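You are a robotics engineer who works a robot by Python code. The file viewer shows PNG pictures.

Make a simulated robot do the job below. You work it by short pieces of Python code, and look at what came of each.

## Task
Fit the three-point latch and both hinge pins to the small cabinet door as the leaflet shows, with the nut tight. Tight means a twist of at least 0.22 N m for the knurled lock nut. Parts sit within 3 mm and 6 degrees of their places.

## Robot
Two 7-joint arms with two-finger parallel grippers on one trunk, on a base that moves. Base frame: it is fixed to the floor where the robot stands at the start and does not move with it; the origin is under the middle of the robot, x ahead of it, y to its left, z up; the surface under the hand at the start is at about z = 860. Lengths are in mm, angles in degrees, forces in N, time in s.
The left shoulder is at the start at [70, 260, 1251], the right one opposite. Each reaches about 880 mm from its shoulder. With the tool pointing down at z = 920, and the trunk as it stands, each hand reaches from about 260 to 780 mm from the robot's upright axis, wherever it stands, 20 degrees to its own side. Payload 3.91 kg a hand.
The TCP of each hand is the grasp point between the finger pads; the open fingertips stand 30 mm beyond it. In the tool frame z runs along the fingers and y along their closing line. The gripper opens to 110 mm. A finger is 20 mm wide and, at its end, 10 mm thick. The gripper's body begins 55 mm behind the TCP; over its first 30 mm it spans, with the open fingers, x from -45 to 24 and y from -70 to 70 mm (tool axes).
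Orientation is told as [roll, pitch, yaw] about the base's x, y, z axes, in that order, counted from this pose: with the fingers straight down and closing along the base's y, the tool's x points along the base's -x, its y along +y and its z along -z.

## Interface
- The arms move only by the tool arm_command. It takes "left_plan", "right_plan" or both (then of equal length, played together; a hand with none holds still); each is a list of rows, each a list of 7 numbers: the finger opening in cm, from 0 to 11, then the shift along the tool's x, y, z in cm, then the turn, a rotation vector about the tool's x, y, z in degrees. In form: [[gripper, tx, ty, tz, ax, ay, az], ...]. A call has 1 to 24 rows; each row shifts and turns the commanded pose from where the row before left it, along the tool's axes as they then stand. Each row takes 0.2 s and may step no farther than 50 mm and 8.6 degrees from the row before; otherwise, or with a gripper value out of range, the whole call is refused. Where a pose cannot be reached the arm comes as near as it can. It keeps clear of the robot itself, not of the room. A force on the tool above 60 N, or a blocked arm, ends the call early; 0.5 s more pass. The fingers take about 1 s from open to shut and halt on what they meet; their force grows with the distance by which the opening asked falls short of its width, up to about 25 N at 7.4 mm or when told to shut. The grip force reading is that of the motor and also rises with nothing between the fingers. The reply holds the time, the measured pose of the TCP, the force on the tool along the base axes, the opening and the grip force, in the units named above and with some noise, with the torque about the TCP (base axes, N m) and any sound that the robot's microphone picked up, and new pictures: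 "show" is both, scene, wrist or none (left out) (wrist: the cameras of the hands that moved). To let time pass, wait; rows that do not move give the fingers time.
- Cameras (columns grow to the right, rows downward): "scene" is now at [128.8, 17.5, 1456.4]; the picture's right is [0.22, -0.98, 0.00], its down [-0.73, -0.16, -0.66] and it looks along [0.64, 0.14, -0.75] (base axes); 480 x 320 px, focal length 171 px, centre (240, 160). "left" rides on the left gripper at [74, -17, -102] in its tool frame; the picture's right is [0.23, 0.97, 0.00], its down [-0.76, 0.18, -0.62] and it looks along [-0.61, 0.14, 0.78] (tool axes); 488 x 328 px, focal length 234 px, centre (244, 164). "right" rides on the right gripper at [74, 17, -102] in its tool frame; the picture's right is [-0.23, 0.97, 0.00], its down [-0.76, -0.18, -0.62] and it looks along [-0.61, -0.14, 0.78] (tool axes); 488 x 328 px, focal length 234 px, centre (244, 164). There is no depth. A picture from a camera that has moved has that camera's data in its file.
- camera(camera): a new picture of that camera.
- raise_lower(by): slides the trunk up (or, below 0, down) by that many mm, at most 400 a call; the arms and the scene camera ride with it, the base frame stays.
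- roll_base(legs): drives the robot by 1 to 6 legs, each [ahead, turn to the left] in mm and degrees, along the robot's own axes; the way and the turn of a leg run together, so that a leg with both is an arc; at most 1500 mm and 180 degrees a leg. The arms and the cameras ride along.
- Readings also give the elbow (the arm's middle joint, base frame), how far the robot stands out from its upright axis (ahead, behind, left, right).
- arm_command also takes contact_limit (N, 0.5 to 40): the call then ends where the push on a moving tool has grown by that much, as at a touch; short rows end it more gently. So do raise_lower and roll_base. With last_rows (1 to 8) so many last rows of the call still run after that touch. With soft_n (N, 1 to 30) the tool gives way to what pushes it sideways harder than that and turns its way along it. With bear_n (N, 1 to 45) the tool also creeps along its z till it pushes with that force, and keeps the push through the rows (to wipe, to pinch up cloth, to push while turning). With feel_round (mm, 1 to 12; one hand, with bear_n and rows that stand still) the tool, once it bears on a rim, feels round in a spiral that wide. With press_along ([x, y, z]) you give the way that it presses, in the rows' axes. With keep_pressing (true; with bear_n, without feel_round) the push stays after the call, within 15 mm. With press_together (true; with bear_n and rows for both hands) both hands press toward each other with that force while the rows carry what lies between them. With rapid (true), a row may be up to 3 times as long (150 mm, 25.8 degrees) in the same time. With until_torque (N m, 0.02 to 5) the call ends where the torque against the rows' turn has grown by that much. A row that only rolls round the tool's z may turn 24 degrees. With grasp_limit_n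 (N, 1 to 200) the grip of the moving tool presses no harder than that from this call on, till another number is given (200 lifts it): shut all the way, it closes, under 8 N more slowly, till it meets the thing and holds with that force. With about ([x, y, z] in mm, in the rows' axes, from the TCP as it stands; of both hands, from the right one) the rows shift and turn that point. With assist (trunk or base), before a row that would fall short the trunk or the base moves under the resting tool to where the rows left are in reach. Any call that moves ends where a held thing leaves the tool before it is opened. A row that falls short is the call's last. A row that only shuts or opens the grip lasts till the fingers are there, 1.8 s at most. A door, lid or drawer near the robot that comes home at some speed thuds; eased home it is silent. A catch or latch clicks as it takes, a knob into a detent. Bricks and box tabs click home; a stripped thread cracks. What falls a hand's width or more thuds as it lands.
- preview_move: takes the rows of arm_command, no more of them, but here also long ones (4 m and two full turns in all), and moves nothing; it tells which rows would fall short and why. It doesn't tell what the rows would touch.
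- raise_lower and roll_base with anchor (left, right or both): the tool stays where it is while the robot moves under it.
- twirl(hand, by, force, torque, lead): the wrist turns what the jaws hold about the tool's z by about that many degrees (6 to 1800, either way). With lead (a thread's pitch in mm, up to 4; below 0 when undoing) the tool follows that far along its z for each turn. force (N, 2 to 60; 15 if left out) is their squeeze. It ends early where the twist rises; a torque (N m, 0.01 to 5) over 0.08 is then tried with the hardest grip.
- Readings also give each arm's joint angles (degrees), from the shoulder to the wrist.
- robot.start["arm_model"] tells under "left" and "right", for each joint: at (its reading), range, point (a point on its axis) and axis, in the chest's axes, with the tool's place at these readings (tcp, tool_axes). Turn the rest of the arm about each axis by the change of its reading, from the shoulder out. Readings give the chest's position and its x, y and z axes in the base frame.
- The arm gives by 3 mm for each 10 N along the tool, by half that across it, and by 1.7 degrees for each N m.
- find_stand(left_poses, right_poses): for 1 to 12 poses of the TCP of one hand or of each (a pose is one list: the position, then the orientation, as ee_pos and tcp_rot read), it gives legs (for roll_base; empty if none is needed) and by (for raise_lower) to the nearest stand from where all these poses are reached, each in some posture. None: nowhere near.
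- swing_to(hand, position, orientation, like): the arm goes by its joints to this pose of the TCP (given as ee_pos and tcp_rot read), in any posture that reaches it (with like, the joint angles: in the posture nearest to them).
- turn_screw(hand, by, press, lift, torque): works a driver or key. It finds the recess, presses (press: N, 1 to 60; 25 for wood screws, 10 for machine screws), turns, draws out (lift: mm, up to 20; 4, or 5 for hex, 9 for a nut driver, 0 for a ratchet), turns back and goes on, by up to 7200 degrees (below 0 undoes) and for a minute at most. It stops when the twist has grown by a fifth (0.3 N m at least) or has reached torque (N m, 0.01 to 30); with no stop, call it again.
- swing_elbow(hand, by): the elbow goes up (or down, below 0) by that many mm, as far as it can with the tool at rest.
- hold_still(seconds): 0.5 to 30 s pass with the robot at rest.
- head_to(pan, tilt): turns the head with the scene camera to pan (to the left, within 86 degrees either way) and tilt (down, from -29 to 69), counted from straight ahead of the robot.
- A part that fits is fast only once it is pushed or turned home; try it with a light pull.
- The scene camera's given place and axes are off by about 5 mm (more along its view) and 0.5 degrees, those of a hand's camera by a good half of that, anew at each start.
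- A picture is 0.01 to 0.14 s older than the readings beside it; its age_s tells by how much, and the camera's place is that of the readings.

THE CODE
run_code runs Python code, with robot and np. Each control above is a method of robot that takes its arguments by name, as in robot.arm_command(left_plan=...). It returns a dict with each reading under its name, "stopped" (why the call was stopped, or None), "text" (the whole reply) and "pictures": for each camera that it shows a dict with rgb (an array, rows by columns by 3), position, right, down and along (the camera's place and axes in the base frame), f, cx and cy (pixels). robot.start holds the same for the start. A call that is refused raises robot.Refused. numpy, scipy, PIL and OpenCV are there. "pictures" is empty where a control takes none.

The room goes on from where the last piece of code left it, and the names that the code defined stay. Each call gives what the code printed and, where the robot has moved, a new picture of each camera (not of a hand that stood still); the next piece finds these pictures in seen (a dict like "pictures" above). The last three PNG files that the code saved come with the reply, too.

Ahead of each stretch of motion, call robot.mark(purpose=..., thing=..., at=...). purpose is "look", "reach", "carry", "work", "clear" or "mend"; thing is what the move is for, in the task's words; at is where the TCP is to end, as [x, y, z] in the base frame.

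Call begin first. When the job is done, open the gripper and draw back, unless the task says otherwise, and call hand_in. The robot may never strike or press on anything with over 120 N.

Request:
begin()

```text
The code runs in /workdir/runs/start0.
t: 0.0
left_ee_pos: [575.7, 228.0, 1191.7]
left_tcp_rot: [0.0, 0.0, 0.0]
left_wrist_force: [0.3, 1.0, 0.7]
left_torque: [0.01, -0.01, -0.01]
left_grip_width: 110.2
left_grasp_force: 0.0
left_joint angles: [125.4, 20.7, -116.1, 81.3, -83.6, 34.2, 144.8]
left_elbow: [377.2, 365.7, 1449.5]
right_ee_pos: [588.9, -249.8, 1202.8]
right_tcp_rot: [0.0, 0.0, 0.0]
right_wrist_force: [0.6, -0.3, -0.3]
right_torque: [-0.01, -0.01, 0.01]
right_grip_width: 110.2
right_grasp_force: 0.0
right_joint angles: [126.7, 20.0, -120.6, 75.9, -83.6, 37.0, 138.5]
right_elbow: [373.6, -364.3, 1456.4]
trunk travel left (down, up): [-761.0, 179.0]
robot x, y, heading: [1.6, 1.4, -0.1]
stands out: [644.0, 284.0, 449.0, 448.0]
chest position: [0.8, 0.4, 1250.5]
chest axes: [[1.0, 0.0, -0.0002], [0.0, 1.0, 0.0], [0.0002, 0.0, 1.0]]
head pan, tilt: [12.5, 48.8]
at 0 s; pictures: scene, right, left
```

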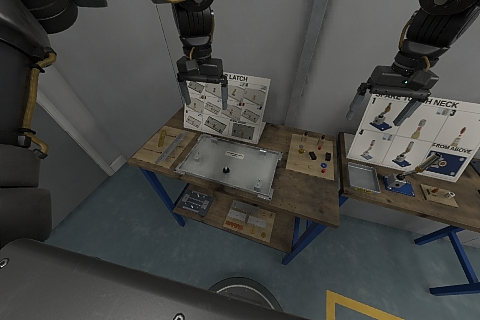

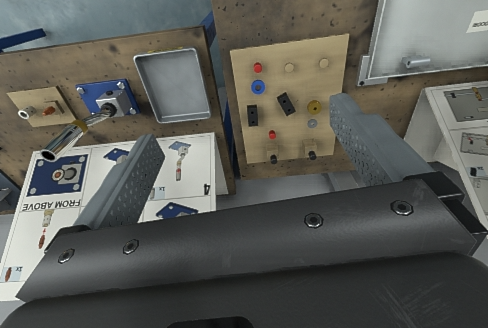

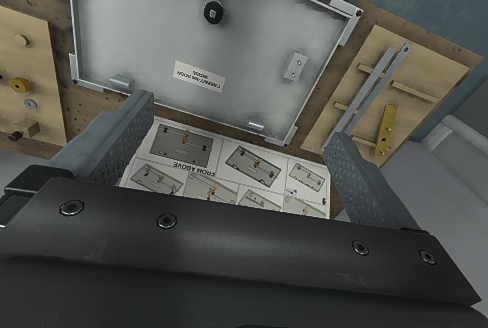

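```python
from PIL import Image
import cv2, os, json
print(os.getcwd())
print(robot.start.keys())
P=robot.start['pictures']
for k,v in P.items():
    print(k,{a:b for a,b in v.items() if a!='rgb'})
def crop(p,box,s,name):
    im=Image.fromarray(p['rgb'] if isinstance(p,dict) else p).crop(box)
    im=im.resize((int(im.width*s),int(im.height*s)),Image.LANCZOS); im.save(name)
crop(P['scene'],(120,60,360,250),5,'a.png')
crop(P['left'],(0,0,488,230),3,'b.png')
crop(P['right'],(180,0,488,200),4,'c.png')
print(robot.start['arm_model'])
print([m for m in dir(robot) if not m.startswith('_')])
```

```text
/workdir/runs/start0
dict_keys(['stopped', 'text', 't', 'left_ee_pos', 'left_tcp_rot', 'left_wrist_force', 'left_torque', 'left_grip_width', 'left_grasp_force', 'left_joint angles', 'left_elbow', 'right_ee_pos', 'right_tcp_rot', 'right_wrist_force', 'right_torque', 'right_grip_width', 'right_grasp_force', 'right_joint angles', 'right_elbow', 'trunk travel left (down, up)', 'robot x, y, heading', 'stands out', 'chest position', 'chest axes', 'head pan, tilt', 'pictures', 'arm_model'])
scene {'position': array([ 128.8,   17.5, 1456.4]), 'right': array([ 0.2167, -0.9762,  0.    ]), 'down': array([-0.7344, -0.163 , -0.6588]), 'along': array([ 0.6432,  0.1428, -0.7523]), 'f': 170.6, 'cx': 240.0, 'cy': 160.0, 'age_s': 0.031}
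right {'position': array([ 515.8, -232.8, 1307.7]), 'right': array([2.271e-01, 9.739e-01, 4.000e-04]), 'down': array([ 0.7612, -0.1778,  0.6236]), 'along': array([ 0.6074, -0.1413, -0.7817]), 'f': 234.3, 'cx': 244.0, 'cy': 164.0, 'age_s': 0.049}
left {'position': array([ 501.1,  210. , 1293.7]), 'right': array([-2.288e-01,  9.734e-01, -4.000e-04]), 'down': array([0.7615, 0.1792, 0.6229]), 'along': array([ 0.6064,  0.1422, -0.7824]), 'f': 234.3, 'cx': 244.0, 'cy': 164.0, 'age_s': 0.023}
{'left': {'at': [125.37, 20.7, -116.12, 81.31, -83.65, 34.18, 144.85], 'range': [[-66.0, 170.0], [-23.0, 147.0], [-147.0, 147.0], [2.0, 144.0], [-84.0, 84.0], [-115.0, 115.0], [-172.0, 172.0]], 'point': [[69.7, 187.8, 0.1], [69.7, 260.2, 0.1], [156.3, 300.3, 61.6], [374.3, 367.9, 199.6], [539.8, 202.3, 195.9], [575.5, 227.4, 131.7], [575.5, 227.4, 76.7]], 'axis': [[0.0, -1.0, 0.0], [-0.5791, 0.0, 0.8153], [-0.7627, -0.3535, -0.5417], [0.393, 0.4119, -0.8221], [-0.6763, -0.4763, -0.5619], [-0.5757, 0.8176, -0.0002], [-0.0003, 0.0, 1.0]], 'slides': [False, False, False, False, False, False, False], 'tcp': [575.5, 227.4, -58.3], 'tool_axes': [[-1.0, 0.0, -0.0003], [0.0, 1.0, 0.0], [0.0003, 0.0, -1.0]]}, 'right': {'at': [126.72, 20.0, -120.63, 75.88, -83.65, 36.98, 138.54], 'range': [[-66.0, 170.0], [-23.0, 147.0], [-147.0, 147.0], [2.0, 144.0], [-84.0, 84.0], [-115.0, 115.0], [-172.0, 172.0]], 'point': [[69.7, -187.8, 0.1], [69.7, -260.1, 0.1], [155.2, -299.0, 63.9], [371.5, -364.5, 205.5], [554.4, -218.3, 203.7], [589.3, -249.2, 141.8], [589.3, -249.2, 86.8]], 'axis': [[0.0, -1.0, 0.0], [0.598, 0.0, -0.8015], [0.7531, -0.3421, 0.562], [-0.3749, 0.4788, 0.7939], [0.5985, -0.529, 0.6017], [0.6622, 0.7493, 0.0002], [0.0002, 0.0001, -1.0]], 'slides': [False, False, False, False, False, False, False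], 'tcp': [589.4, -249.2, -48.2], 'tool_axes': [[-1.0, 0.0001, -0.0002], [0.0001, 1.0, 0.0001], [0.0002, 0.0001, -1.0]]}}
['Refused', 'start']
at 0 s; pictures: a.png, b.png, c.png
```

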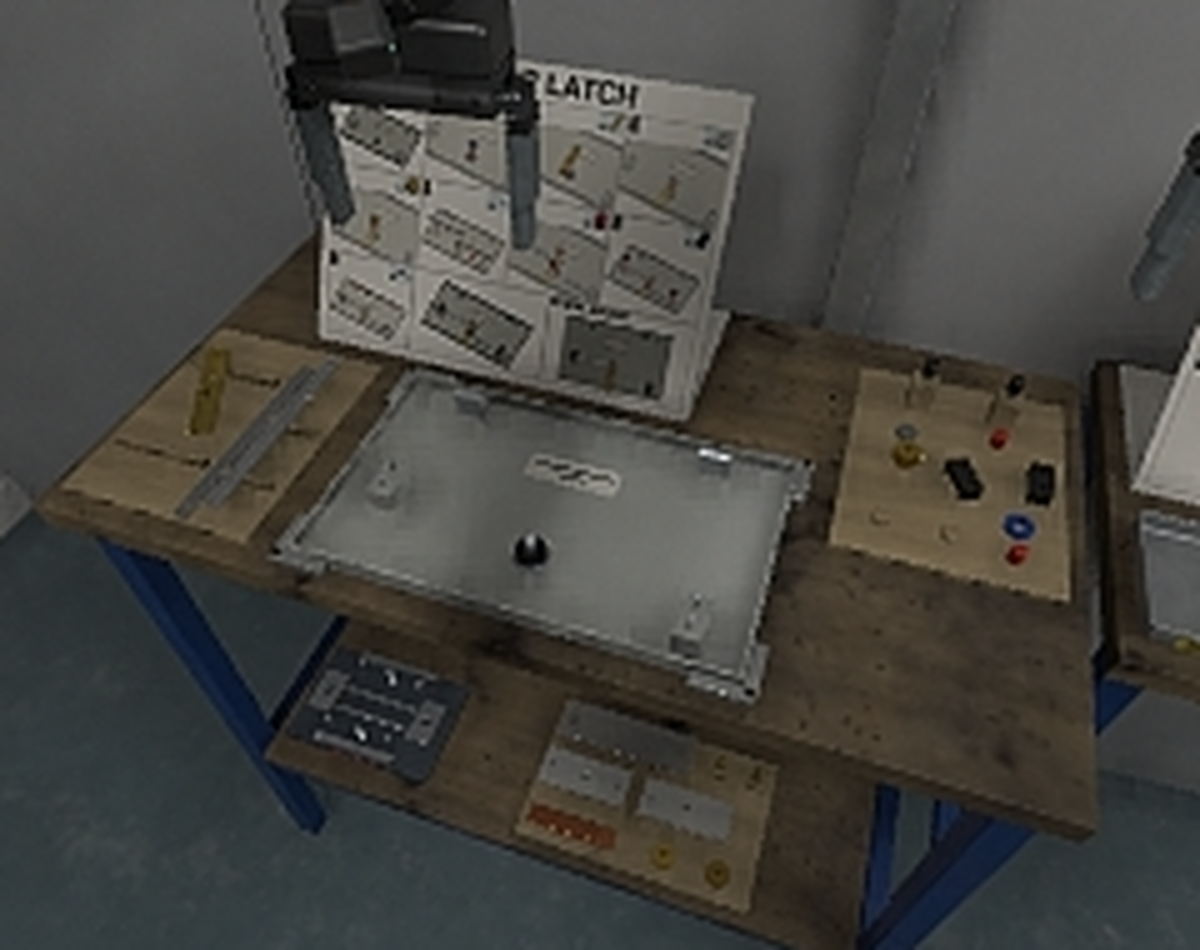

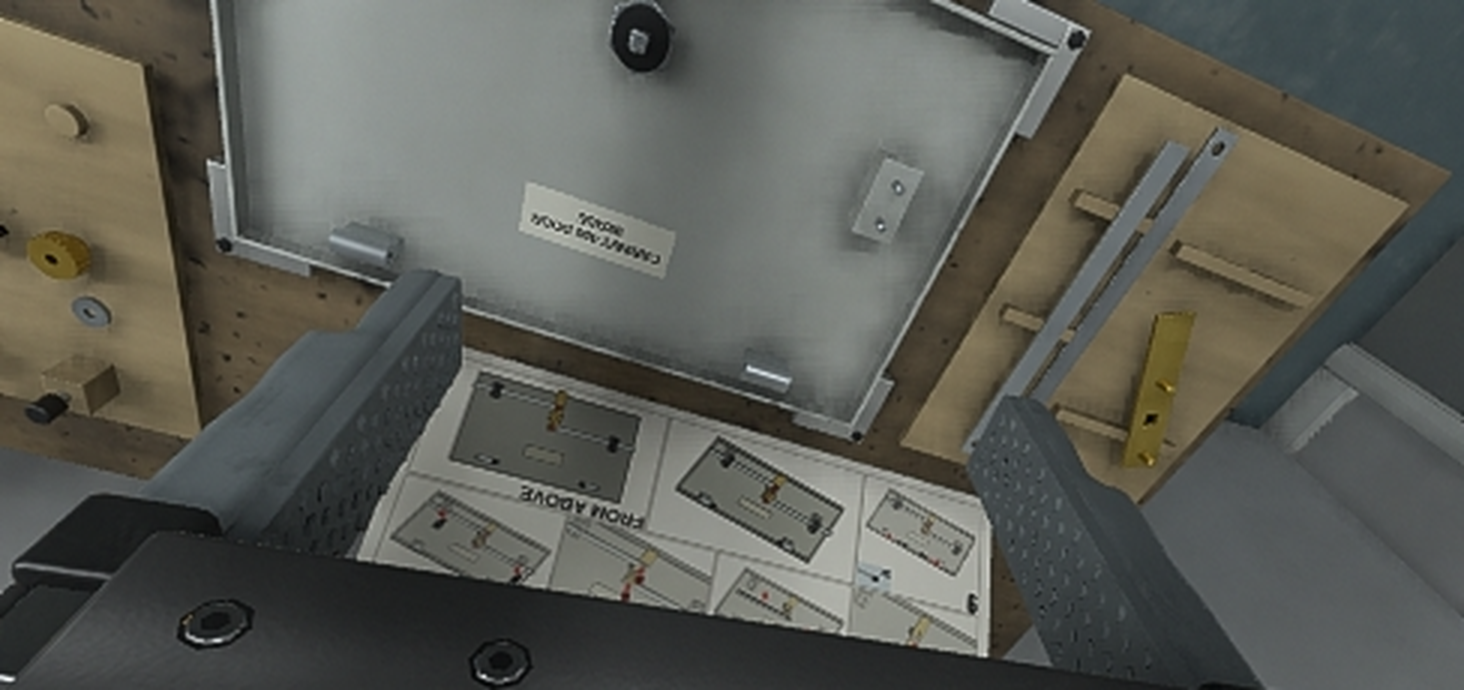

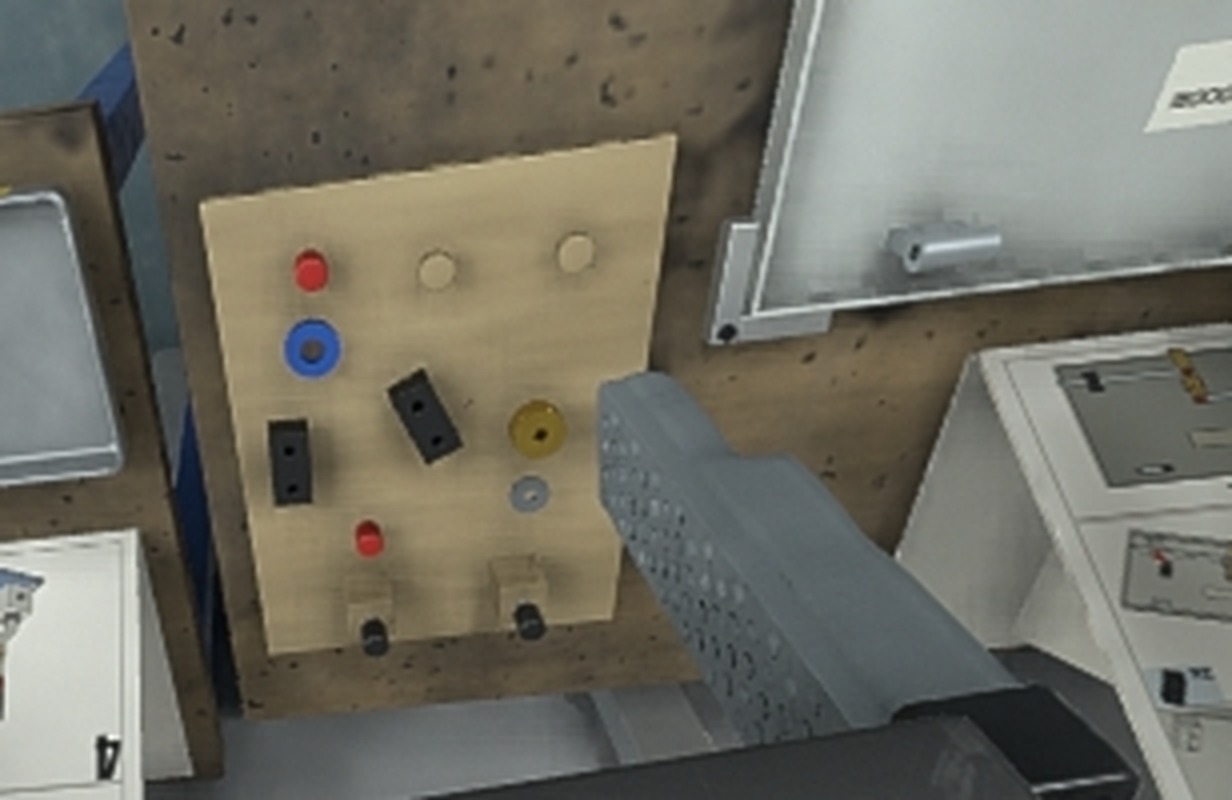

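```python
from scipy.spatial.transform import Rotation as Rot
np.set_printoptions(precision=1,suppress=True,linewidth=160)
def ray(p,u,v):
    d=np.array(p['along'])+np.array(p['right'])*(u-p['cx'])/p['f']+np.array(p['down'])*(v-p['cy'])/p['f']
    return np.array(p['position'],float),d/np.linalg.norm(d)
def onz(p,u,v,z):
    o,d=ray(p,u,v); return o+d*(z-o[2])/d[2]
def proj(p,X):
    X=np.asarray(X,float)-p['position']
    w=X@p['along']
    return np.stack([p['cx']+p['f']*(X@p['right'])/w,p['cy']+p['f']*(X@p['down'])/w],-1)
def tri(obs):
    A=np.zeros((3,3));b=np.zeros(3);rs=[]
    for p,u,v in obs:
        o,d=ray(p,u,v);M=np.eye(3)-np.outer(d,d);A+=M;b+=M@o;rs.append((o,M))
    X=np.linalg.solve(A,b)
    return X,[round(float(np.linalg.norm(M@(X-o))),1) for o,M in rs]
def avgpic(cam,n=6):
    ps=[robot.camera(camera=cam)['pictures'][cam] for i in range(n)]
    q=dict(ps[-1]); q['rgb']=np.clip(np.mean([p['rgb'].astype(float) for p in ps],0)+.5,0,255).astype(np.uint8)
    for k in ('position','right','down','along'): q[k]=np.mean([p[k] for p in ps],0)
    return q
S0=avgpic('scene');L0=avgpic('left');R0=avgpic('right')
S=lambda x,y:(S0,120+x/5,60+y/5)
L=lambda x,y:(L0,x/3,y/3)
R=lambda x,y:(R0,180+x/4,y/4)
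print('nut',tri([S(906,452),L(55,256),R(540,432)]))
print('washer',tri([S(906,432),L(90,312),R(530,494)]))
print('corner bolt',tri([S(808,464),L(224,245),R(728,331)]))
print('spindle',tri([S(532,540),L(639,42)]))
print('board corner',tri([S(829,545),L(145,64),R(676,134)]))
print('leaf bl',tri([S(321,338),L(990,498)]))
print('leaf br',tri([S(689,420),L(455,345),R(975,352)]))
for n,(x,y) in dict(bl=(321,338),br=(689,420),t1=(40,505),t2=(1092,828),d1=(278,552),d2=(750,692),d3=(808,464),d4=(415,372)).items():
    print(n,onz(*S(x,y),860))
crop(S0,(170,65,280,150),10,'a.png')
crop(L0,(110,105,340,225),6,'b.png')
Image.open('b.png').rotate(180).save('b.png')
```

```text
nut (array([ 738.7, -142.8,  884.4]), [1.7, 1.8, 1.9])
washer (array([ 781.5, -146.5,  870.2]), [1.2, 1.2, 1.1])
corner bolt (array([714.8, -53.6, 872. ]), [0.4, 1.2, 0.8])
spindle (array([553.2, 173.2, 892.3]), [2.8, 2.8])
board corner (array([626.1, -78.4, 865.1]), [0.4, 1.8, 1.4])
leaf bl (array([781.6, 472.6, 881.6]), [2.7, 2.7])
leaf br (array([762.1,  71.2, 856.2]), [6.2, 5.4, 1.0])
bl [805.7 486.4 860. ]
br [763.4  66.1 860. ]
t1 [520.5 634.9 860. ]
t2 [ 416.9 -268.9  860. ]
d1 [517.6 394.8 860. ]
d2 [470.5 -25.9 860. ]
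d3 [727.3 -55.2 860. ]
d4 [773.5 363.4 860. ]
at 0 s; pictures: a.png, b.png
```

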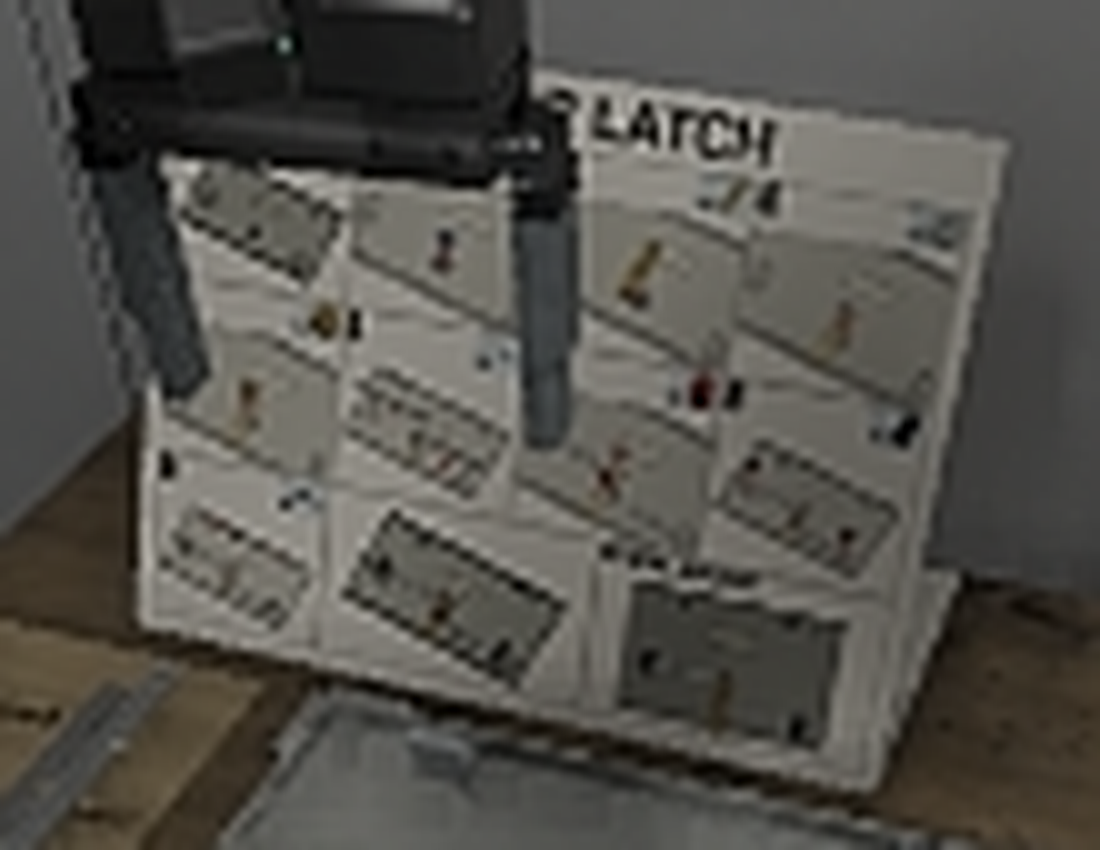

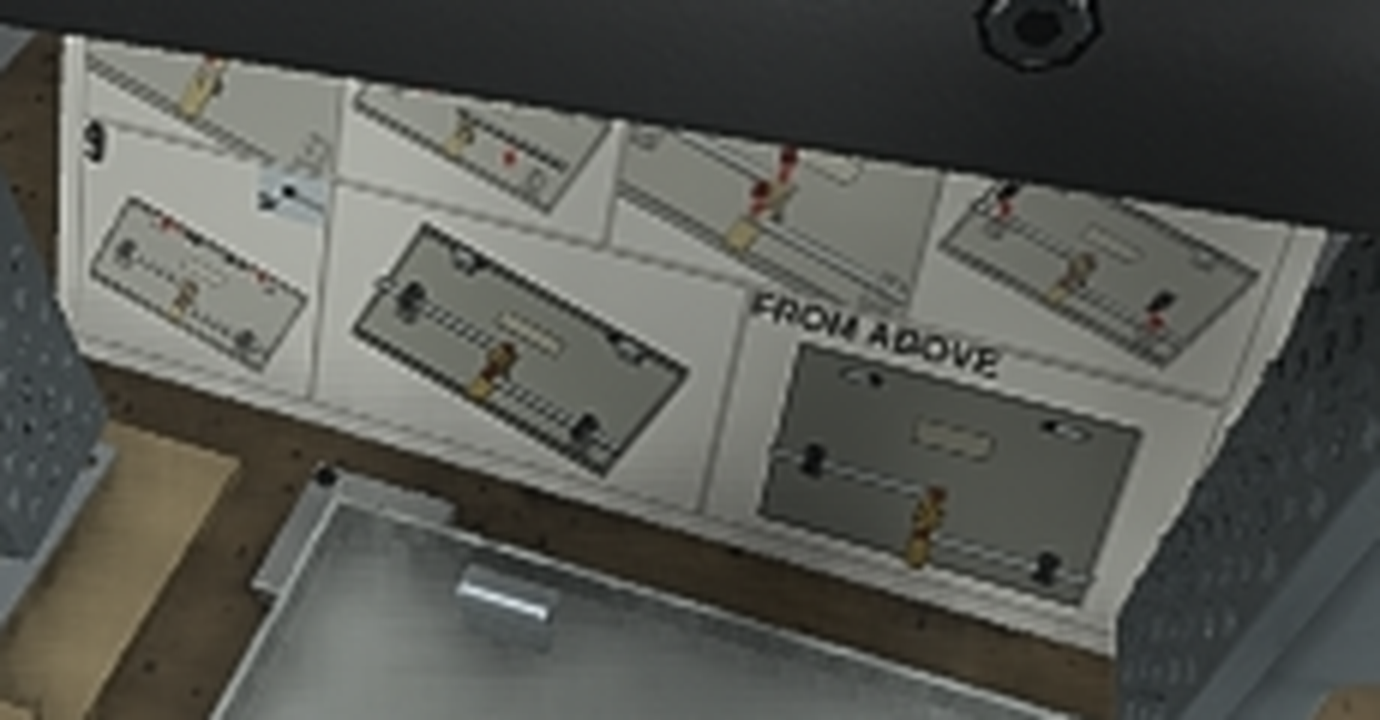

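```python
bl=np.array([805.7,486.4,860]);br=np.array([763.4,66.1,860])
ex=(bl-br)/np.linalg.norm(bl-br); back=np.array([ex[1],-ex[0],0])
o,d=ray(S0,270.6,79.5); t=((br-o)@ex)/(d@ex); tr=o+d*t
print('top right',tr,np.linalg.norm(tr-br),np.degrees(np.arctan2((tr-br)@back,tr[2]-860)), 'yaw',np.degrees(np.arctan2(back[1],back[0])))
R00=np.diag([-1.,1,-1])
def RT(r,p,y): return Rot.from_euler('xyz',[r,p,y],degrees=True).as_matrix()@R00
def rpy(M): return Rot.from_matrix(M@R00.T).as_euler('xyz',degrees=True)
last=dict(robot.start)
cmd={h:[np.array(last[h+'_ee_pos'],float),RT(*last[h+'_tcp_rot']),110.] for h in('left','right')}
def meas(h): return np.array(last[h+'_ee_pos'],float),RT(*last[h+'_tcp_rot'])
# hand camera in tool frame
CAM={}
for h,p in(('left',L0),('right',R0)):
    X,M=meas(h)
    CAM[h]=dict(position=M.T@(p['position']-X),right=M.T@p['right'],down=M.T@p['down'],along=M.T@p['along'])
    print(h,{k:np.round(v,4).tolist() for k,v in CAM[h].items()})
def vcam(h,X,M):
    c=CAM[h]; return dict(position=np.array(X)+M@c['position'],right=M@c['right'],down=M@c['down'],along=M@c['along'],f=234.3,cx=244.,cy=164.)
tl=tr+(bl-br)
for X,r in (([680,280,1060],(0,-45,-12)),([690,280,1050],(0,-50,-16)),([680,290,1050],(10,-45,-20))):
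    v=vcam('left',X,RT(*r)); print(v['position'],proj(v,np.array([tl,tr,bl,br])).tolist())
crop(L0,(0,0,488,328),2,'a.png')
```

```text
top right [ 909.7   51.4 1121.3] 299.807157024458 29.37666014511616 yaw -5.747033102596859
left {'position': [74.6, -18.0, -102.0], 'right': [0.2288, 0.9734, 0.0004], 'down': [-0.7615, 0.1792, -0.6229], 'along': [-0.6064, 0.1422, 0.7824]}
right {'position': [73.1, 17.0, -104.9], 'right': [-0.2271, 0.9739, -0.0004], 'down': [-0.7612, -0.1778, -0.6236], 'along': [-0.6074, -0.1413, 0.7817]}
[ 554.1  288.4 1079.4] [[363.1108018484984, 240.07938111929946], [98.76522072029101, 197.38603615495413], [459.11312718135105, 30.116475245278508], [80.0478090310717, -44.26062002175601]]
[ 563.8  297.5 1058.4] [[380.3222631054591, 239.22088276769574], [113.99701001887746, 189.99805324891344], [508.633225735396, 6.8607928962019855], [80.02456241481241, -55.83925324355991]]
[ 553.6  298.3 1066.1] [[365.3402531379993, 226.76842712905932], [98.99961137007301, 216.65568660725052], [437.022449192881, 7.105597748739967], [43.250627009250564, -20.149305238923404]]
at 0 s; pictures: a.png
```

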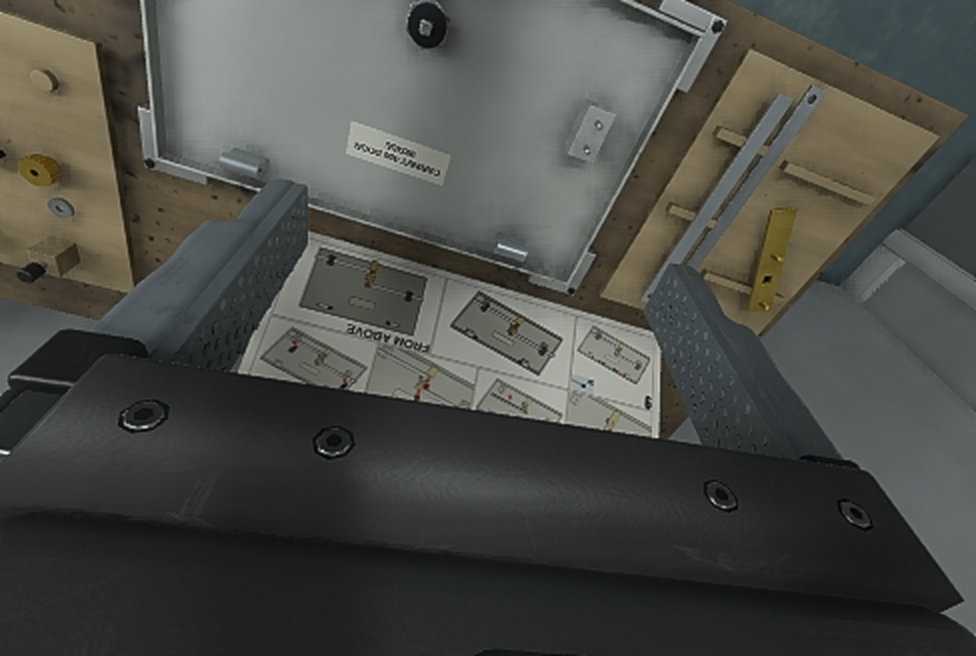

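```python
maskL=np.zeros((328,488),np.uint8)
cv2.fillPoly(maskL,[np.array([(0,0),(488,0),(488,290),(430,230),(375,163),(340,130),(325,135),(322,160),(350,220),(118,187),(155,120),(155,90),(140,90),(100,110),(50,160),(0,180)],np.int32)],1)
def leaf(a,b): return tl+np.multiply.outer(a,tr-tl)+np.multiply.outer(b,bl-tl)
A,B=np.meshgrid(np.linspace(0.02,.98,30),np.linspace(0.02,.98,22));G=leaf(A.ravel(),B.ravel())
W=np.where((B.ravel()>0.1)&(B.ravel()<0.7),1,0.3)
rng=np.random.default_rng(0);res=[]
for i in range(30000):
    X=rng.uniform([620,200,1000],[760,360,1150]);r=rng.uniform([-15,-65,-25],[15,-25,10])
    v=vcam('left',X,RT(*r));uv=proj(v,G);ok=(uv[:,0]>=0)&(uv[:,0]<487)&(uv[:,1]>=0)&(uv[:,1]<327)
    vis=np.zeros(len(G));vis[ok]=maskL[uv[ok,1].astype(int),uv[ok,0].astype(int)]
    fr=(vis*W).sum()/W.sum(); dist=np.linalg.norm(leaf(.5,.4)-v['position'])
    res.append((fr**4/dist,fr,dist,X,r))
res.sort(key=lambda x:-x[0])
for r in res[:8]: print(r[1:])

from scipy.interpolate import CubicSpline
from scipy.spatial.transform import Slerp
def path(h,wps,step=40.,astep=7.5,blend=30.,start=None,ease=True):
    """wps: list of (pos, M or None, grip or None). Dense rounded polyline, resampled into poses."""
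    p0,M0,g0=start or cmd[h]
    Ps=[np.array(p0,float)];Ms=[M0];Gs=[g0]
    for w in wps:
        Ps.append(np.array(w[0],float));Ms.append(Ms[-1] if w[1] is None else w[1]);Gs.append(Gs[-1] if len(w)<3 or w[2] is None else w[2])
    Rs=Rot.from_matrix(np.array(Ms))
    T=[0]
    for i in range(1,len(Ps)):
        T.append(T[-1]+max(np.linalg.norm(Ps[i]-Ps[i-1])/step,np.degrees((Rs[i-1].inv()*Rs[i]).magnitude())/astep,1e-3))
    T=np.array(T);Ps=np.array(Ps);sl=Slerp(T,Rs)
    def pos(t):
        p=np.array([np.interp(t,T,Ps[:,k]) for k in range(3)])
        for i in range(1,len(Ps)-1):
            va=(Ps[i]-Ps[i-1])/(T[i]-T[i-1]);vb=(Ps[i+1]-Ps[i])/(T[i+1]-T[i])
            w=min(blend/step,(T[i]-T[i-1])/2,(T[i+1]-T[i])/2)
            if w>0 and abs(t-T[i])<w: p=p+(vb-va)*(w-abs(t-T[i]))**2/(4*w)
        return p
    if ease and T[-1]>1.0:
        n=max(int(np.ceil(T[-1]-1.6)),0); d=np.array([.55]+[1]*n+[.7,.35])
    else: d=np.ones(max(1,int(np.ceil(T[-1]))))
    ts=np.clip(np.cumsum(d)/d.sum()*T[-1],0,T[-1])
    return [(pos(t),sl(t).as_matrix(),float(np.interp(t,T,Gs))) for t in ts]
def torows(h,poses,start=None):
    p,M,g=start or cmd[h];rows=[]
    for q,N,g in poses:
        rows.append([g/10]+(M.T@(q-p)/10).tolist()+Rot.from_matrix(M.T@N).as_rotvec(degrees=True).tolist());p,M=q,N
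    return rows
def status(r=None,hs=('left','right')):
    r=r or last
    print('t',r.get('t'),'stopped',r.get('stopped'))
    for h in hs:
        print(h,'pos',r[h+'_ee_pos'],'rot',r[h+'_tcp_rot'],'F',r[h+'_wrist_force'],'T',r[h+'_torque'],'w',r[h+'_grip_width'],'gf',r[h+'_grasp_force'])
    for l in r['text'].split('\n'):
        k=l.split(':')[0]
        if k not in robot.start: print('  >>',l)
def sync(h):
    cmd[h][0],cmd[h][1]=meas(h)
def run(left=None,right=None,quiet=False,**kw):
    global last
    pl={h:list(p) for h,p in(('left',left),('right',right)) if p}
    n=max(len(p) for p in pl.values())
    for h in pl: pl[h]+= [pl[h][-1]]*(n-len(pl[h]))
    for i in range(0,n,24):
        a={h+'_plan':torows(h,p[i:i+24]) for h,p in pl.items()}
        r=robot.arm_command(**a,**kw); last.update(r)
        for h,p in pl.items(): cmd[h]=list(p[i:i+24][-1])
        if r['stopped']:
            for h in pl: sync(h)
            break
    if not quiet: status(r,list(pl))
    return r
def preview(h,poses,start=None):
    print(robot.preview_move(**{h+'_plan':torows(h,poses,start)})['text'])
X,r=res[0][3:]
pp=path('left',[(X,RT(*r))]);print(len(pp));preview('left',pp)
```

```text
(np.float64(0.9182590233545648), np.float64(351.202310340811), array([ 683.9,  234.8, 1141.3]), array([  2.1, -30. , -20. ]))
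(np.float64(0.8974522292993629), np.float64(328.4512993682867), array([ 716.2,  228.9, 1148.4]), array([ -2.2, -26.4, -18.9]))
(np.float64(0.8966029723991507), np.float64(329.42665166129115), array([ 718.7,  212.4, 1149.6]), array([  7.4, -25.2, -24.7]))
(np.float64(0.8912951167728237), np.float64(329.5785036304643), array([ 715.7,  203.8, 1140.1]), array([  9.3, -26.9, -20.7]))
(np.float64(0.9331210191082803), np.float64(400.70219994920615), array([ 631.2,  207. , 1142.2]), array([ 10.8, -33. , -23.4]))
(np.float64(0.902972399150743), np.float64(351.8571524302218), array([ 666.8,  234.7, 1114.5]), array([  3.5, -35.5, -24. ]))
(np.float64(0.9023354564755839), np.float64(351.44630684511577), array([ 682.3,  234.4, 1143.3]), array([ -4.2, -30.7, -19.6]))
(np.float64(0.8789808917197452), np.float64(317.1362948937163), array([ 710. ,  243.2, 1124.1]), array([ -0.6, -33.9, -21.7]))
7
every row is in reach
at 0 s; pictures: scene
```

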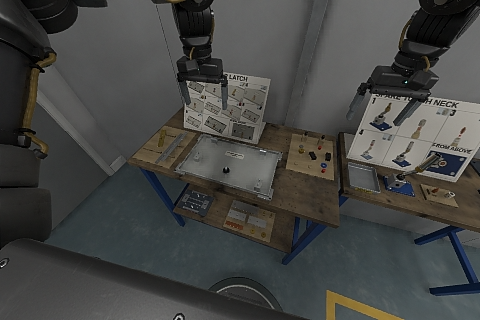

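```python
# panel centres and part boxes must be visible
pts=[]
for i in range(4):
    for b0 in (0.11,0.39):
        a0=0.02+0.24*i
        pts+=[(a0+.08,b0+.2),(a0+.16,b0+.2),(a0+.12,b0+.12),(a0+.12,b0+.25),(a0+.2,b0+.04)]
pts+=[(.08,.86),(.2,.86),(.14,.8),(.22,.71),(.7,.8),(.9,.8),(.8,.9),(.45,.85)]
pts=np.array(pts);G=leaf(pts[:,0],pts[:,1]);res=[]
for i in range(30000):
    X=rng.uniform([680,200,1020],[790,330,1170]);r=rng.uniform([-10,-50,-28],[10,-15,-5])
    v=vcam('left',X,RT(*r));uv=proj(v,G);ok=(uv[:,0]>=0)&(uv[:,0]<487)&(uv[:,1]>=0)&(uv[:,1]<327)
    vis=np.zeros(len(G));vis[ok]=maskL[uv[ok,1].astype(int),uv[ok,0].astype(int)]
    dist=np.linalg.norm(leaf(.5,.4)-v['position']);res.append((vis.mean()**3/dist,vis.mean(),dist,X,r,pts[vis==0].round(2).tolist()))
res.sort(key=lambda x:-x[0])
for r in res[:4]: print(r[1:])
X,r=res[0][3:5];X=X.round();r=r.round()
robot.mark(purpose='look',thing='leaflet',at=X.tolist())
run(left=path('left',[(X,RT(*r))]))
L1=avgpic('left',8);S1=avgpic('scene',8)
def rect_leaf(p,name,a=(0,1),b=(0,1),s=3.5):
    A,B=np.meshgrid(np.linspace(*a,int(420*s*(a[1]-a[0]))),np.linspace(*b,int(297*s*(b[1]-b[0]))))
    uv=proj(p,leaf(A,B)).astype(np.float32)-.5
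    Image.fromarray(cv2.remap(p['rgb'],uv[...,0],uv[...,1],cv2.INTER_LANCZOS4)).save(name)
rect_leaf(L1,'a.png',(-.03,1.03),(-.03,1.03))
```

```text
(np.float64(0.9583333333333334), np.float64(290.325786282021), array([ 772.4,  225.1, 1151.3]), array([ -7.4, -17.3, -17.6]), [[0.42, 0.31], [0.38, 0.23]])
(np.float64(0.9375), np.float64(275.62315786750685), array([ 744. ,  298.1, 1087. ]), array([ -5.5, -34.9, -26.4]), [[0.14, 0.23], [0.22, 0.15], [0.94, 0.43]])
(np.float64(0.9583333333333334), np.float64(294.57702079630127), array([ 745. ,  298.9, 1122.7]), array([ -7.5, -23.3, -27.5]), [[0.22, 0.15], [0.94, 0.43]])
(np.float64(0.9583333333333334), np.float64(295.09830974509833), array([ 732.9,  289.2, 1113.5]), array([ -6.8, -32.1, -26.9]), [[0.22, 0.15], [0.34, 0.31]])
t 1.9 stopped None
left pos [772.1, 225.3, 1151.3] rot [-7.0, -16.8, -17.8] F [-0.5, 0.2, -0.7] T [0.0, -0.03, -0.03] w 110.2 gf 0.0
  >> left joints allow a turn about the tool's z of: [290.0, -60.0]
at 2 s; pictures: scene, left, a.png
```

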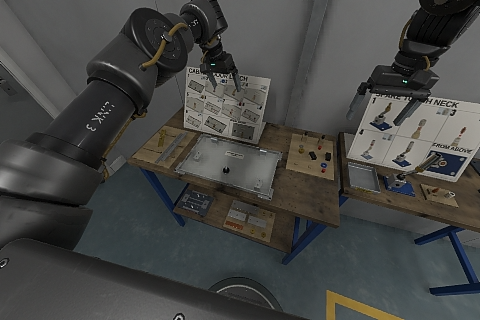

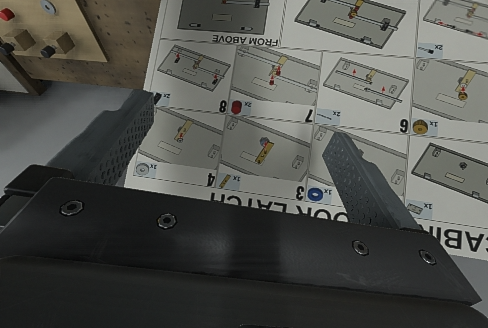

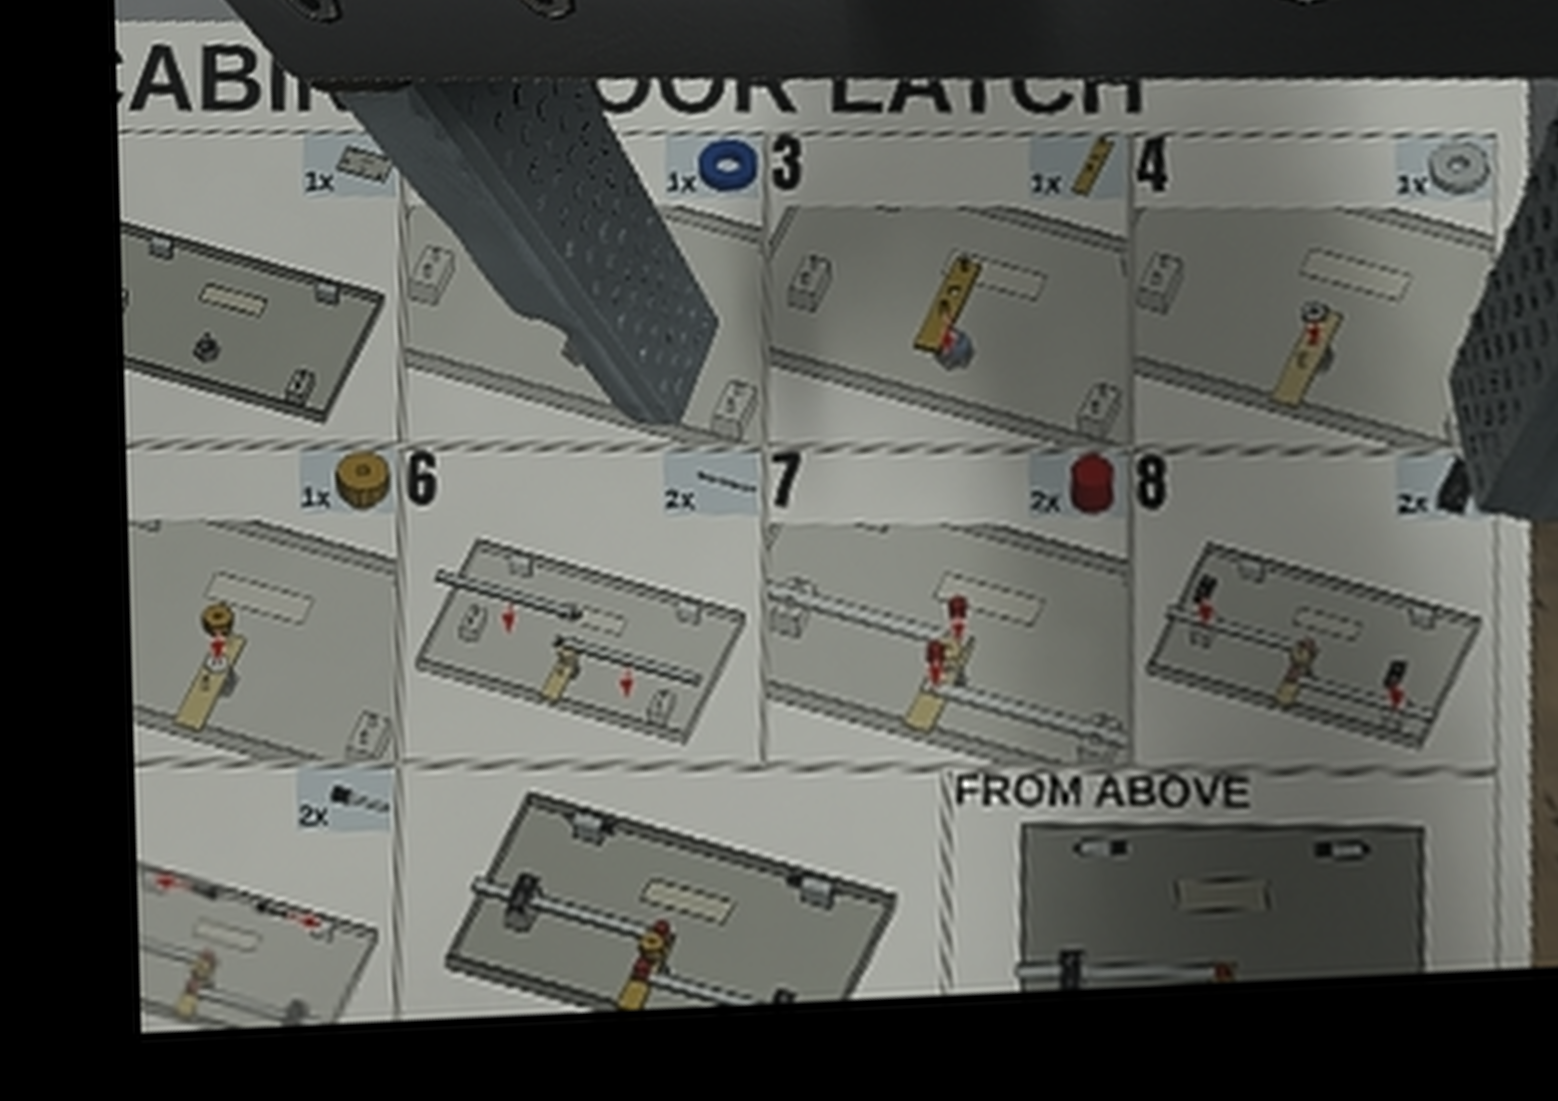

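```python
rect_leaf(L1,'a.png',(.22,1.0),(.38,.9),5)
crop(L0,(290,10,488,170),7,'b.png')
crop(R0,(225,30,355,170),9,'c.png')
```

```text
at 2 s; pictures: a.png, b.png, c.png
```

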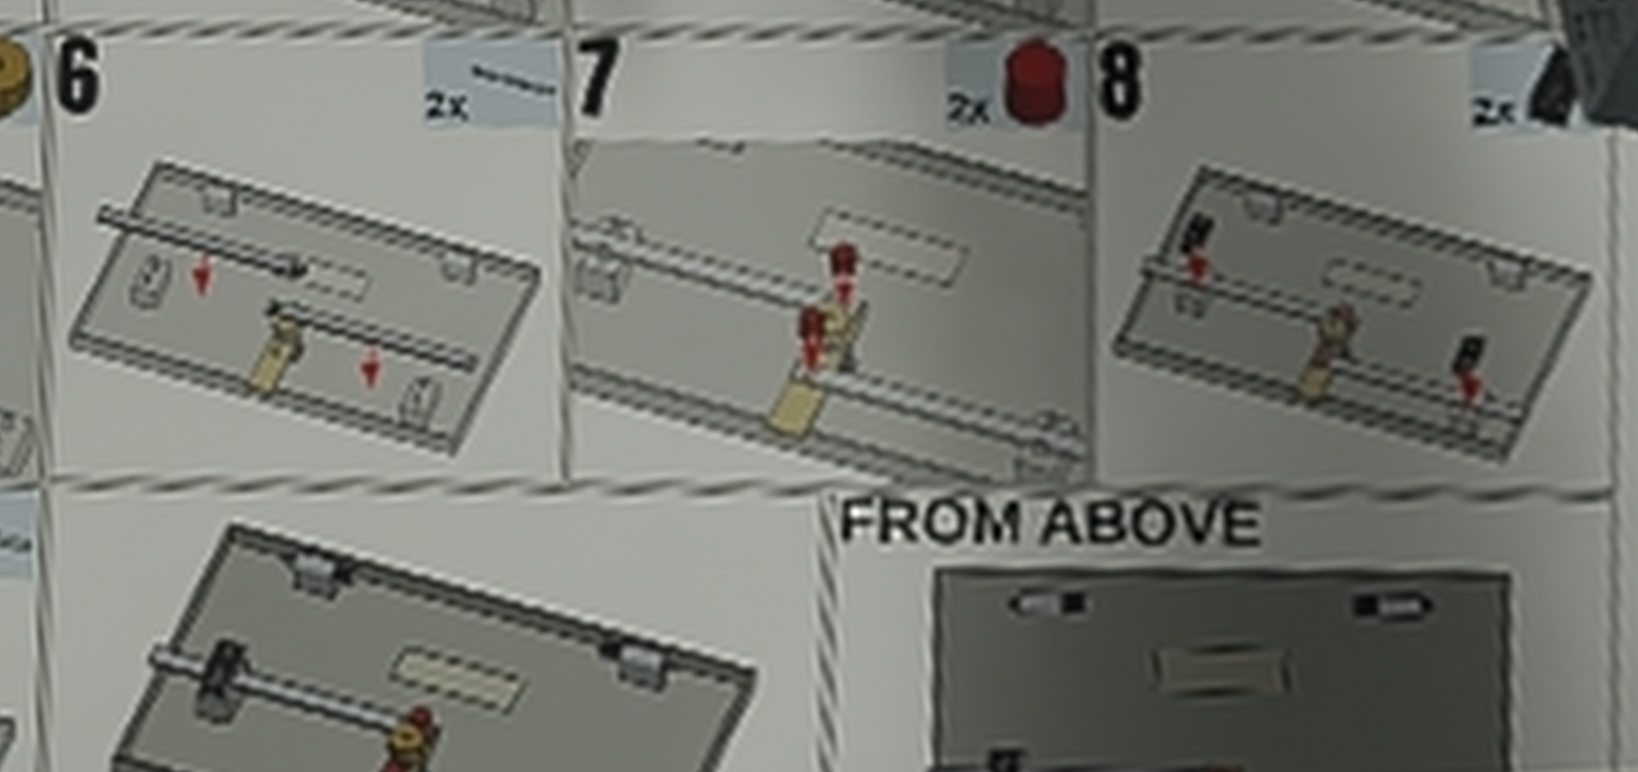

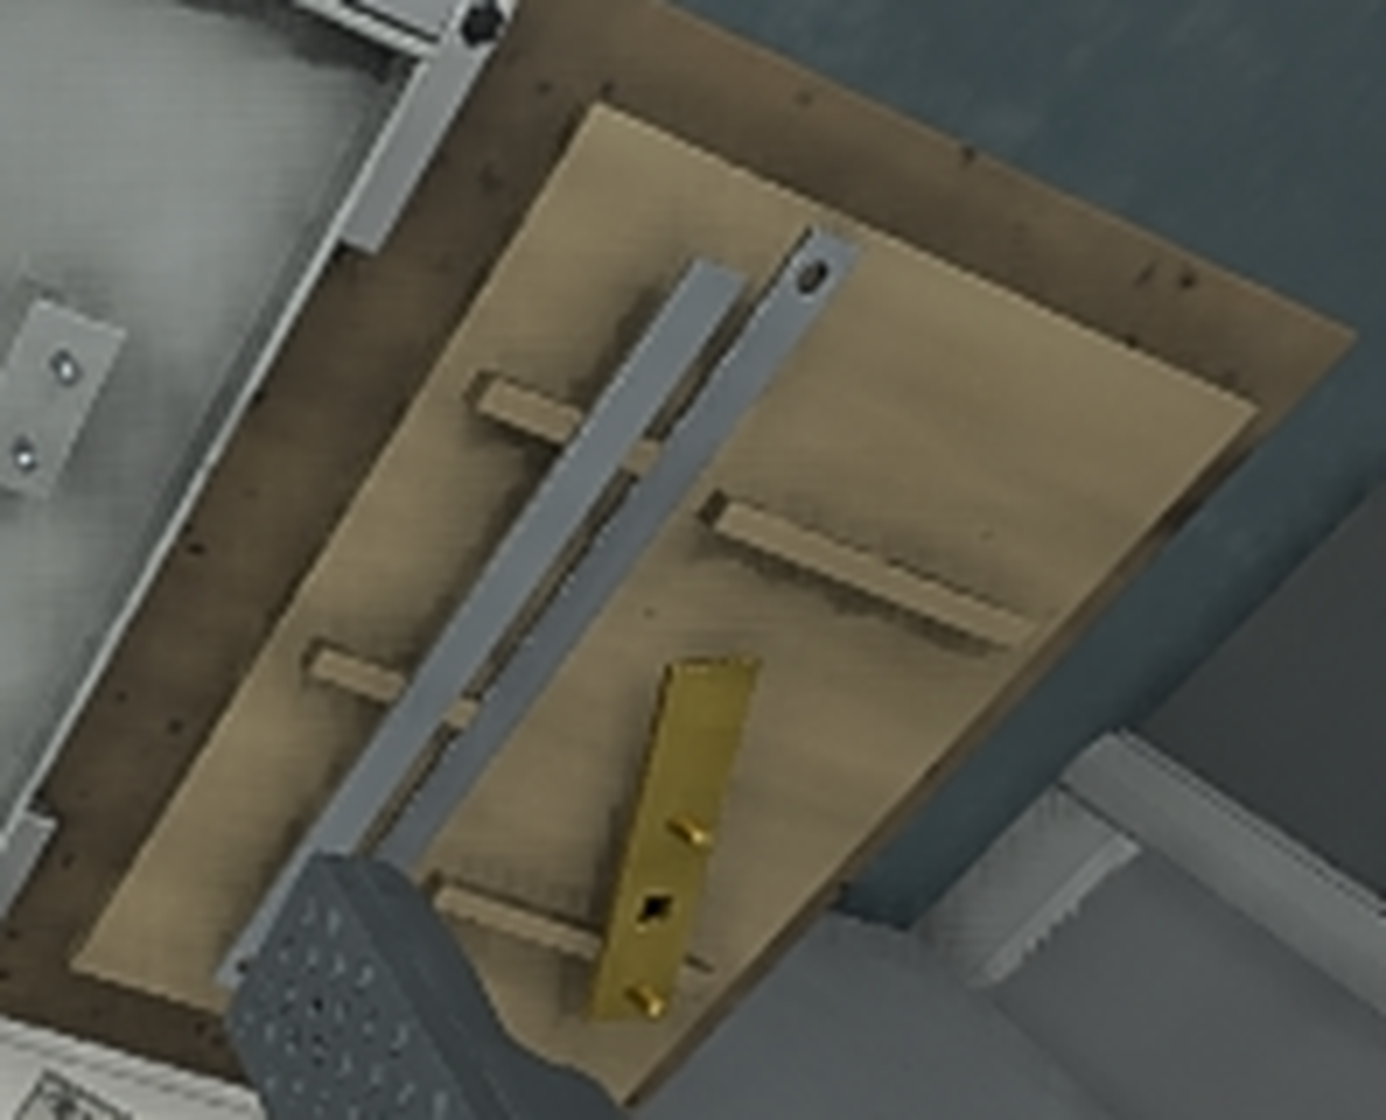

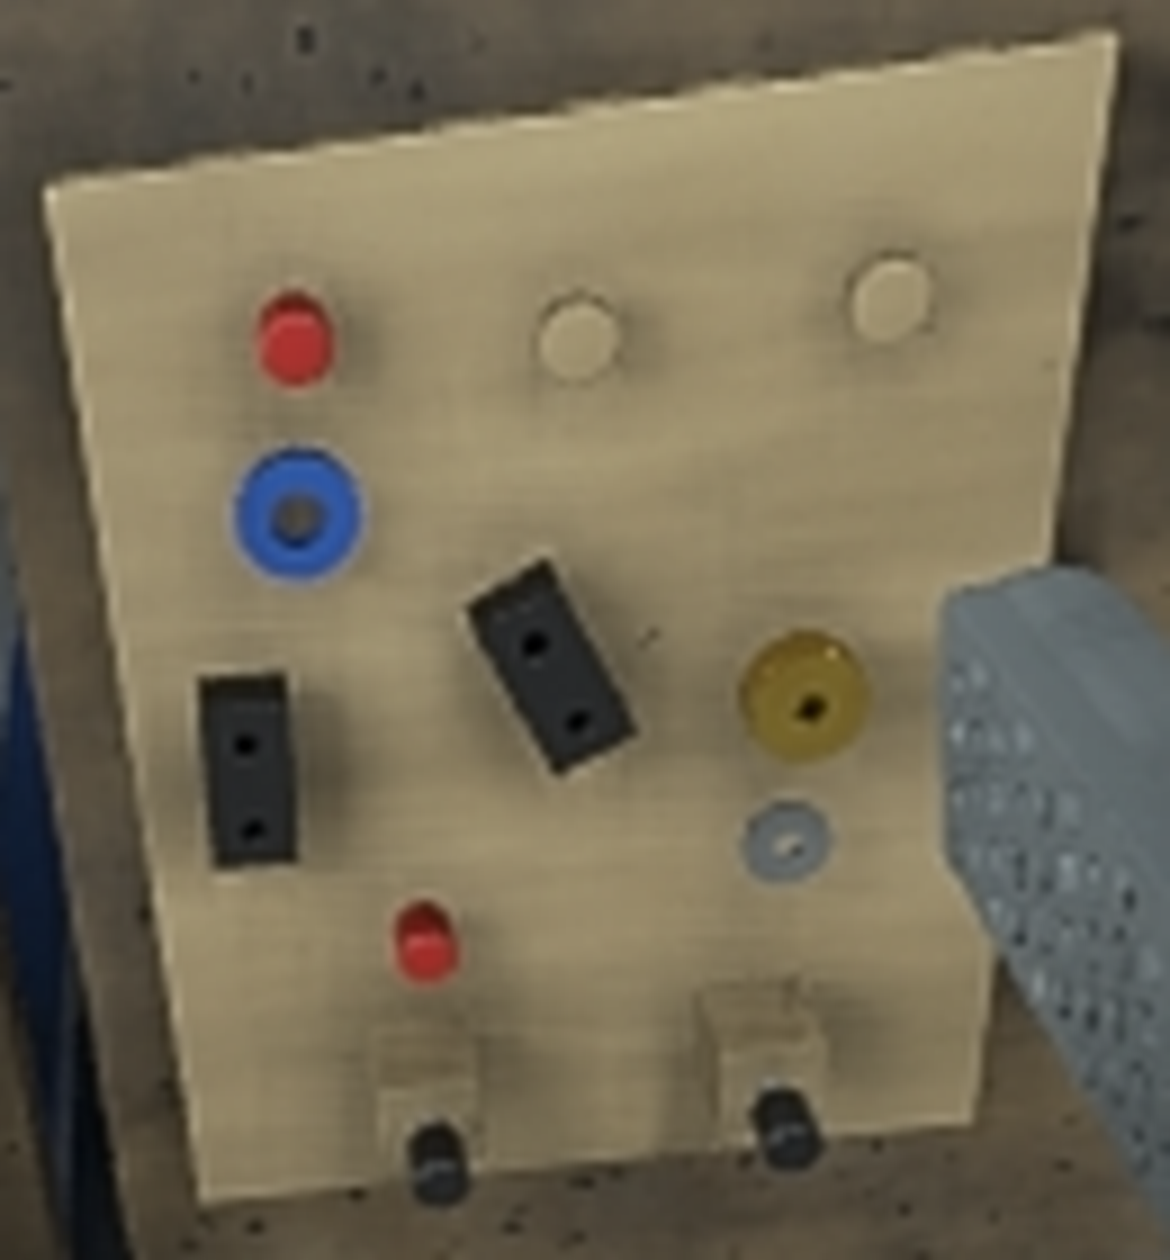

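```python
Lb=lambda x,y:(L0,290+x/7,10+y/7)
Rb=lambda x,y:(R0,225+x/9,30+y/9)
for n,o,z in [('capA',Rb(296,350),880),('blue',Rb(298,517),872),('guideA',Rb(250,787),880),('guideB',Rb(556,682),880),('capB',Rb(427,955),880),('nut',Rb(811,708),882),('washer',Rb(787,845),870),('pinA',Rb(440,1180),915),('pinB',Rb(791,1145),915),
  ('camhole',Lb(654,907),878),('cam t1',Lb(671,665),872),('cam t2',Lb(762,660),872),('rodB hole',Lb(812,275),878),('rodA end',Lb(720,265),878),('rodA hole',Lb(245,965),878),('Lpin1',Lb(64,368),888),('Lpin2',Lb(24,457),888),('sleeveL',L(768,378),880),('sleeveR',L(360,247),880),('Rblock',S(690,620),885)]:
    print(n,onz(*o,z))
print(tri([Lb(654,907),S(215,372)]),tri([Lb(716,662),S(202,432)]))
print(onz(S0,243,278,300),onz(S0,243,278,200))
ps=[robot.camera(camera='left') for i in range(6)]
print(ps[0].keys())
for r in ps: p=r['pictures']['left'];print(p['position'].tolist(),p['along'].tolist(),r.get('left_ee_pos'),r.get('left_tcp_rot'))
print(robot.find_stand(left_poses=[[740,570,900,0,0,-30],[553,173,920,0,0,-6],[690,470,900,0,0,-6],[590,270,920,0,0,-96],[520,80,920,0,0,-96]],
  right_poses=[[690,-245,895,0,0,0],[800,-225,900,0,0,0],[553,173,920,0,0,0],[600,330,920,0,0,0],[520,30,920,0,0,0]])['text'])
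```

```text
capA [ 644.7 -237.5  880. ]
blue [ 680.4 -243.7  872. ]
guideA [ 735.3 -265.6  880. ]
guideB [ 725.7 -196.   880. ]
capB [ 787.8 -233.8  880. ]
nut [ 743.4 -142.8  882. ]
washer [ 783.6 -147.2  870. ]
pinA [ 827.7 -240.2  915. ]
pinB [ 836.1 -159.   915. ]
camhole [692.8 554.7 878. ]
cam t1 [625.  518.1 872. ]
cam t2 [618.1 541.4 872. ]
rodB hole [529.9 488.  878. ]
rodA end [532.9 465.9 878. ]
rodA hole [740.2 444.9 878. ]
Lpin1 [587.  323.3 888. ]
Lpin2 [608.6 321.4 888. ]
sleeveL [721.7 286.3 880. ]
sleeveR [692.4  29.7 880. ]
Rblock [509.3  28.9 885. ]
(array([678.4, 527.9, 909. ]), [0.9, 0.9]) (array([616.8, 515.4, 888.4]), [1.4, 1.4])
[261.9  29.8 300. ] [273.4  30.9 200. ]
dict_keys(['stopped', 'text', 'taken', 'pictures'])
[674.1, 251.2, 1228.3] [0.7881, -0.205, -0.5803] None None
[674.1, 251.2, 1228.3] [0.7881, -0.205, -0.5803] None None
[674.1, 251.2, 1228.3] [0.7881, -0.205, -0.5803] None None
[674.1, 251.2, 1228.3] [0.7881, -0.205, -0.5803] None None
[674.1, 251.2, 1228.3] [0.7881, -0.205, -0.5803] None None
[674.1, 251.2, 1228.3] [0.7881, -0.205, -0.5803] None None
legs: None
by: None
at 2 s; pictures: scene
```

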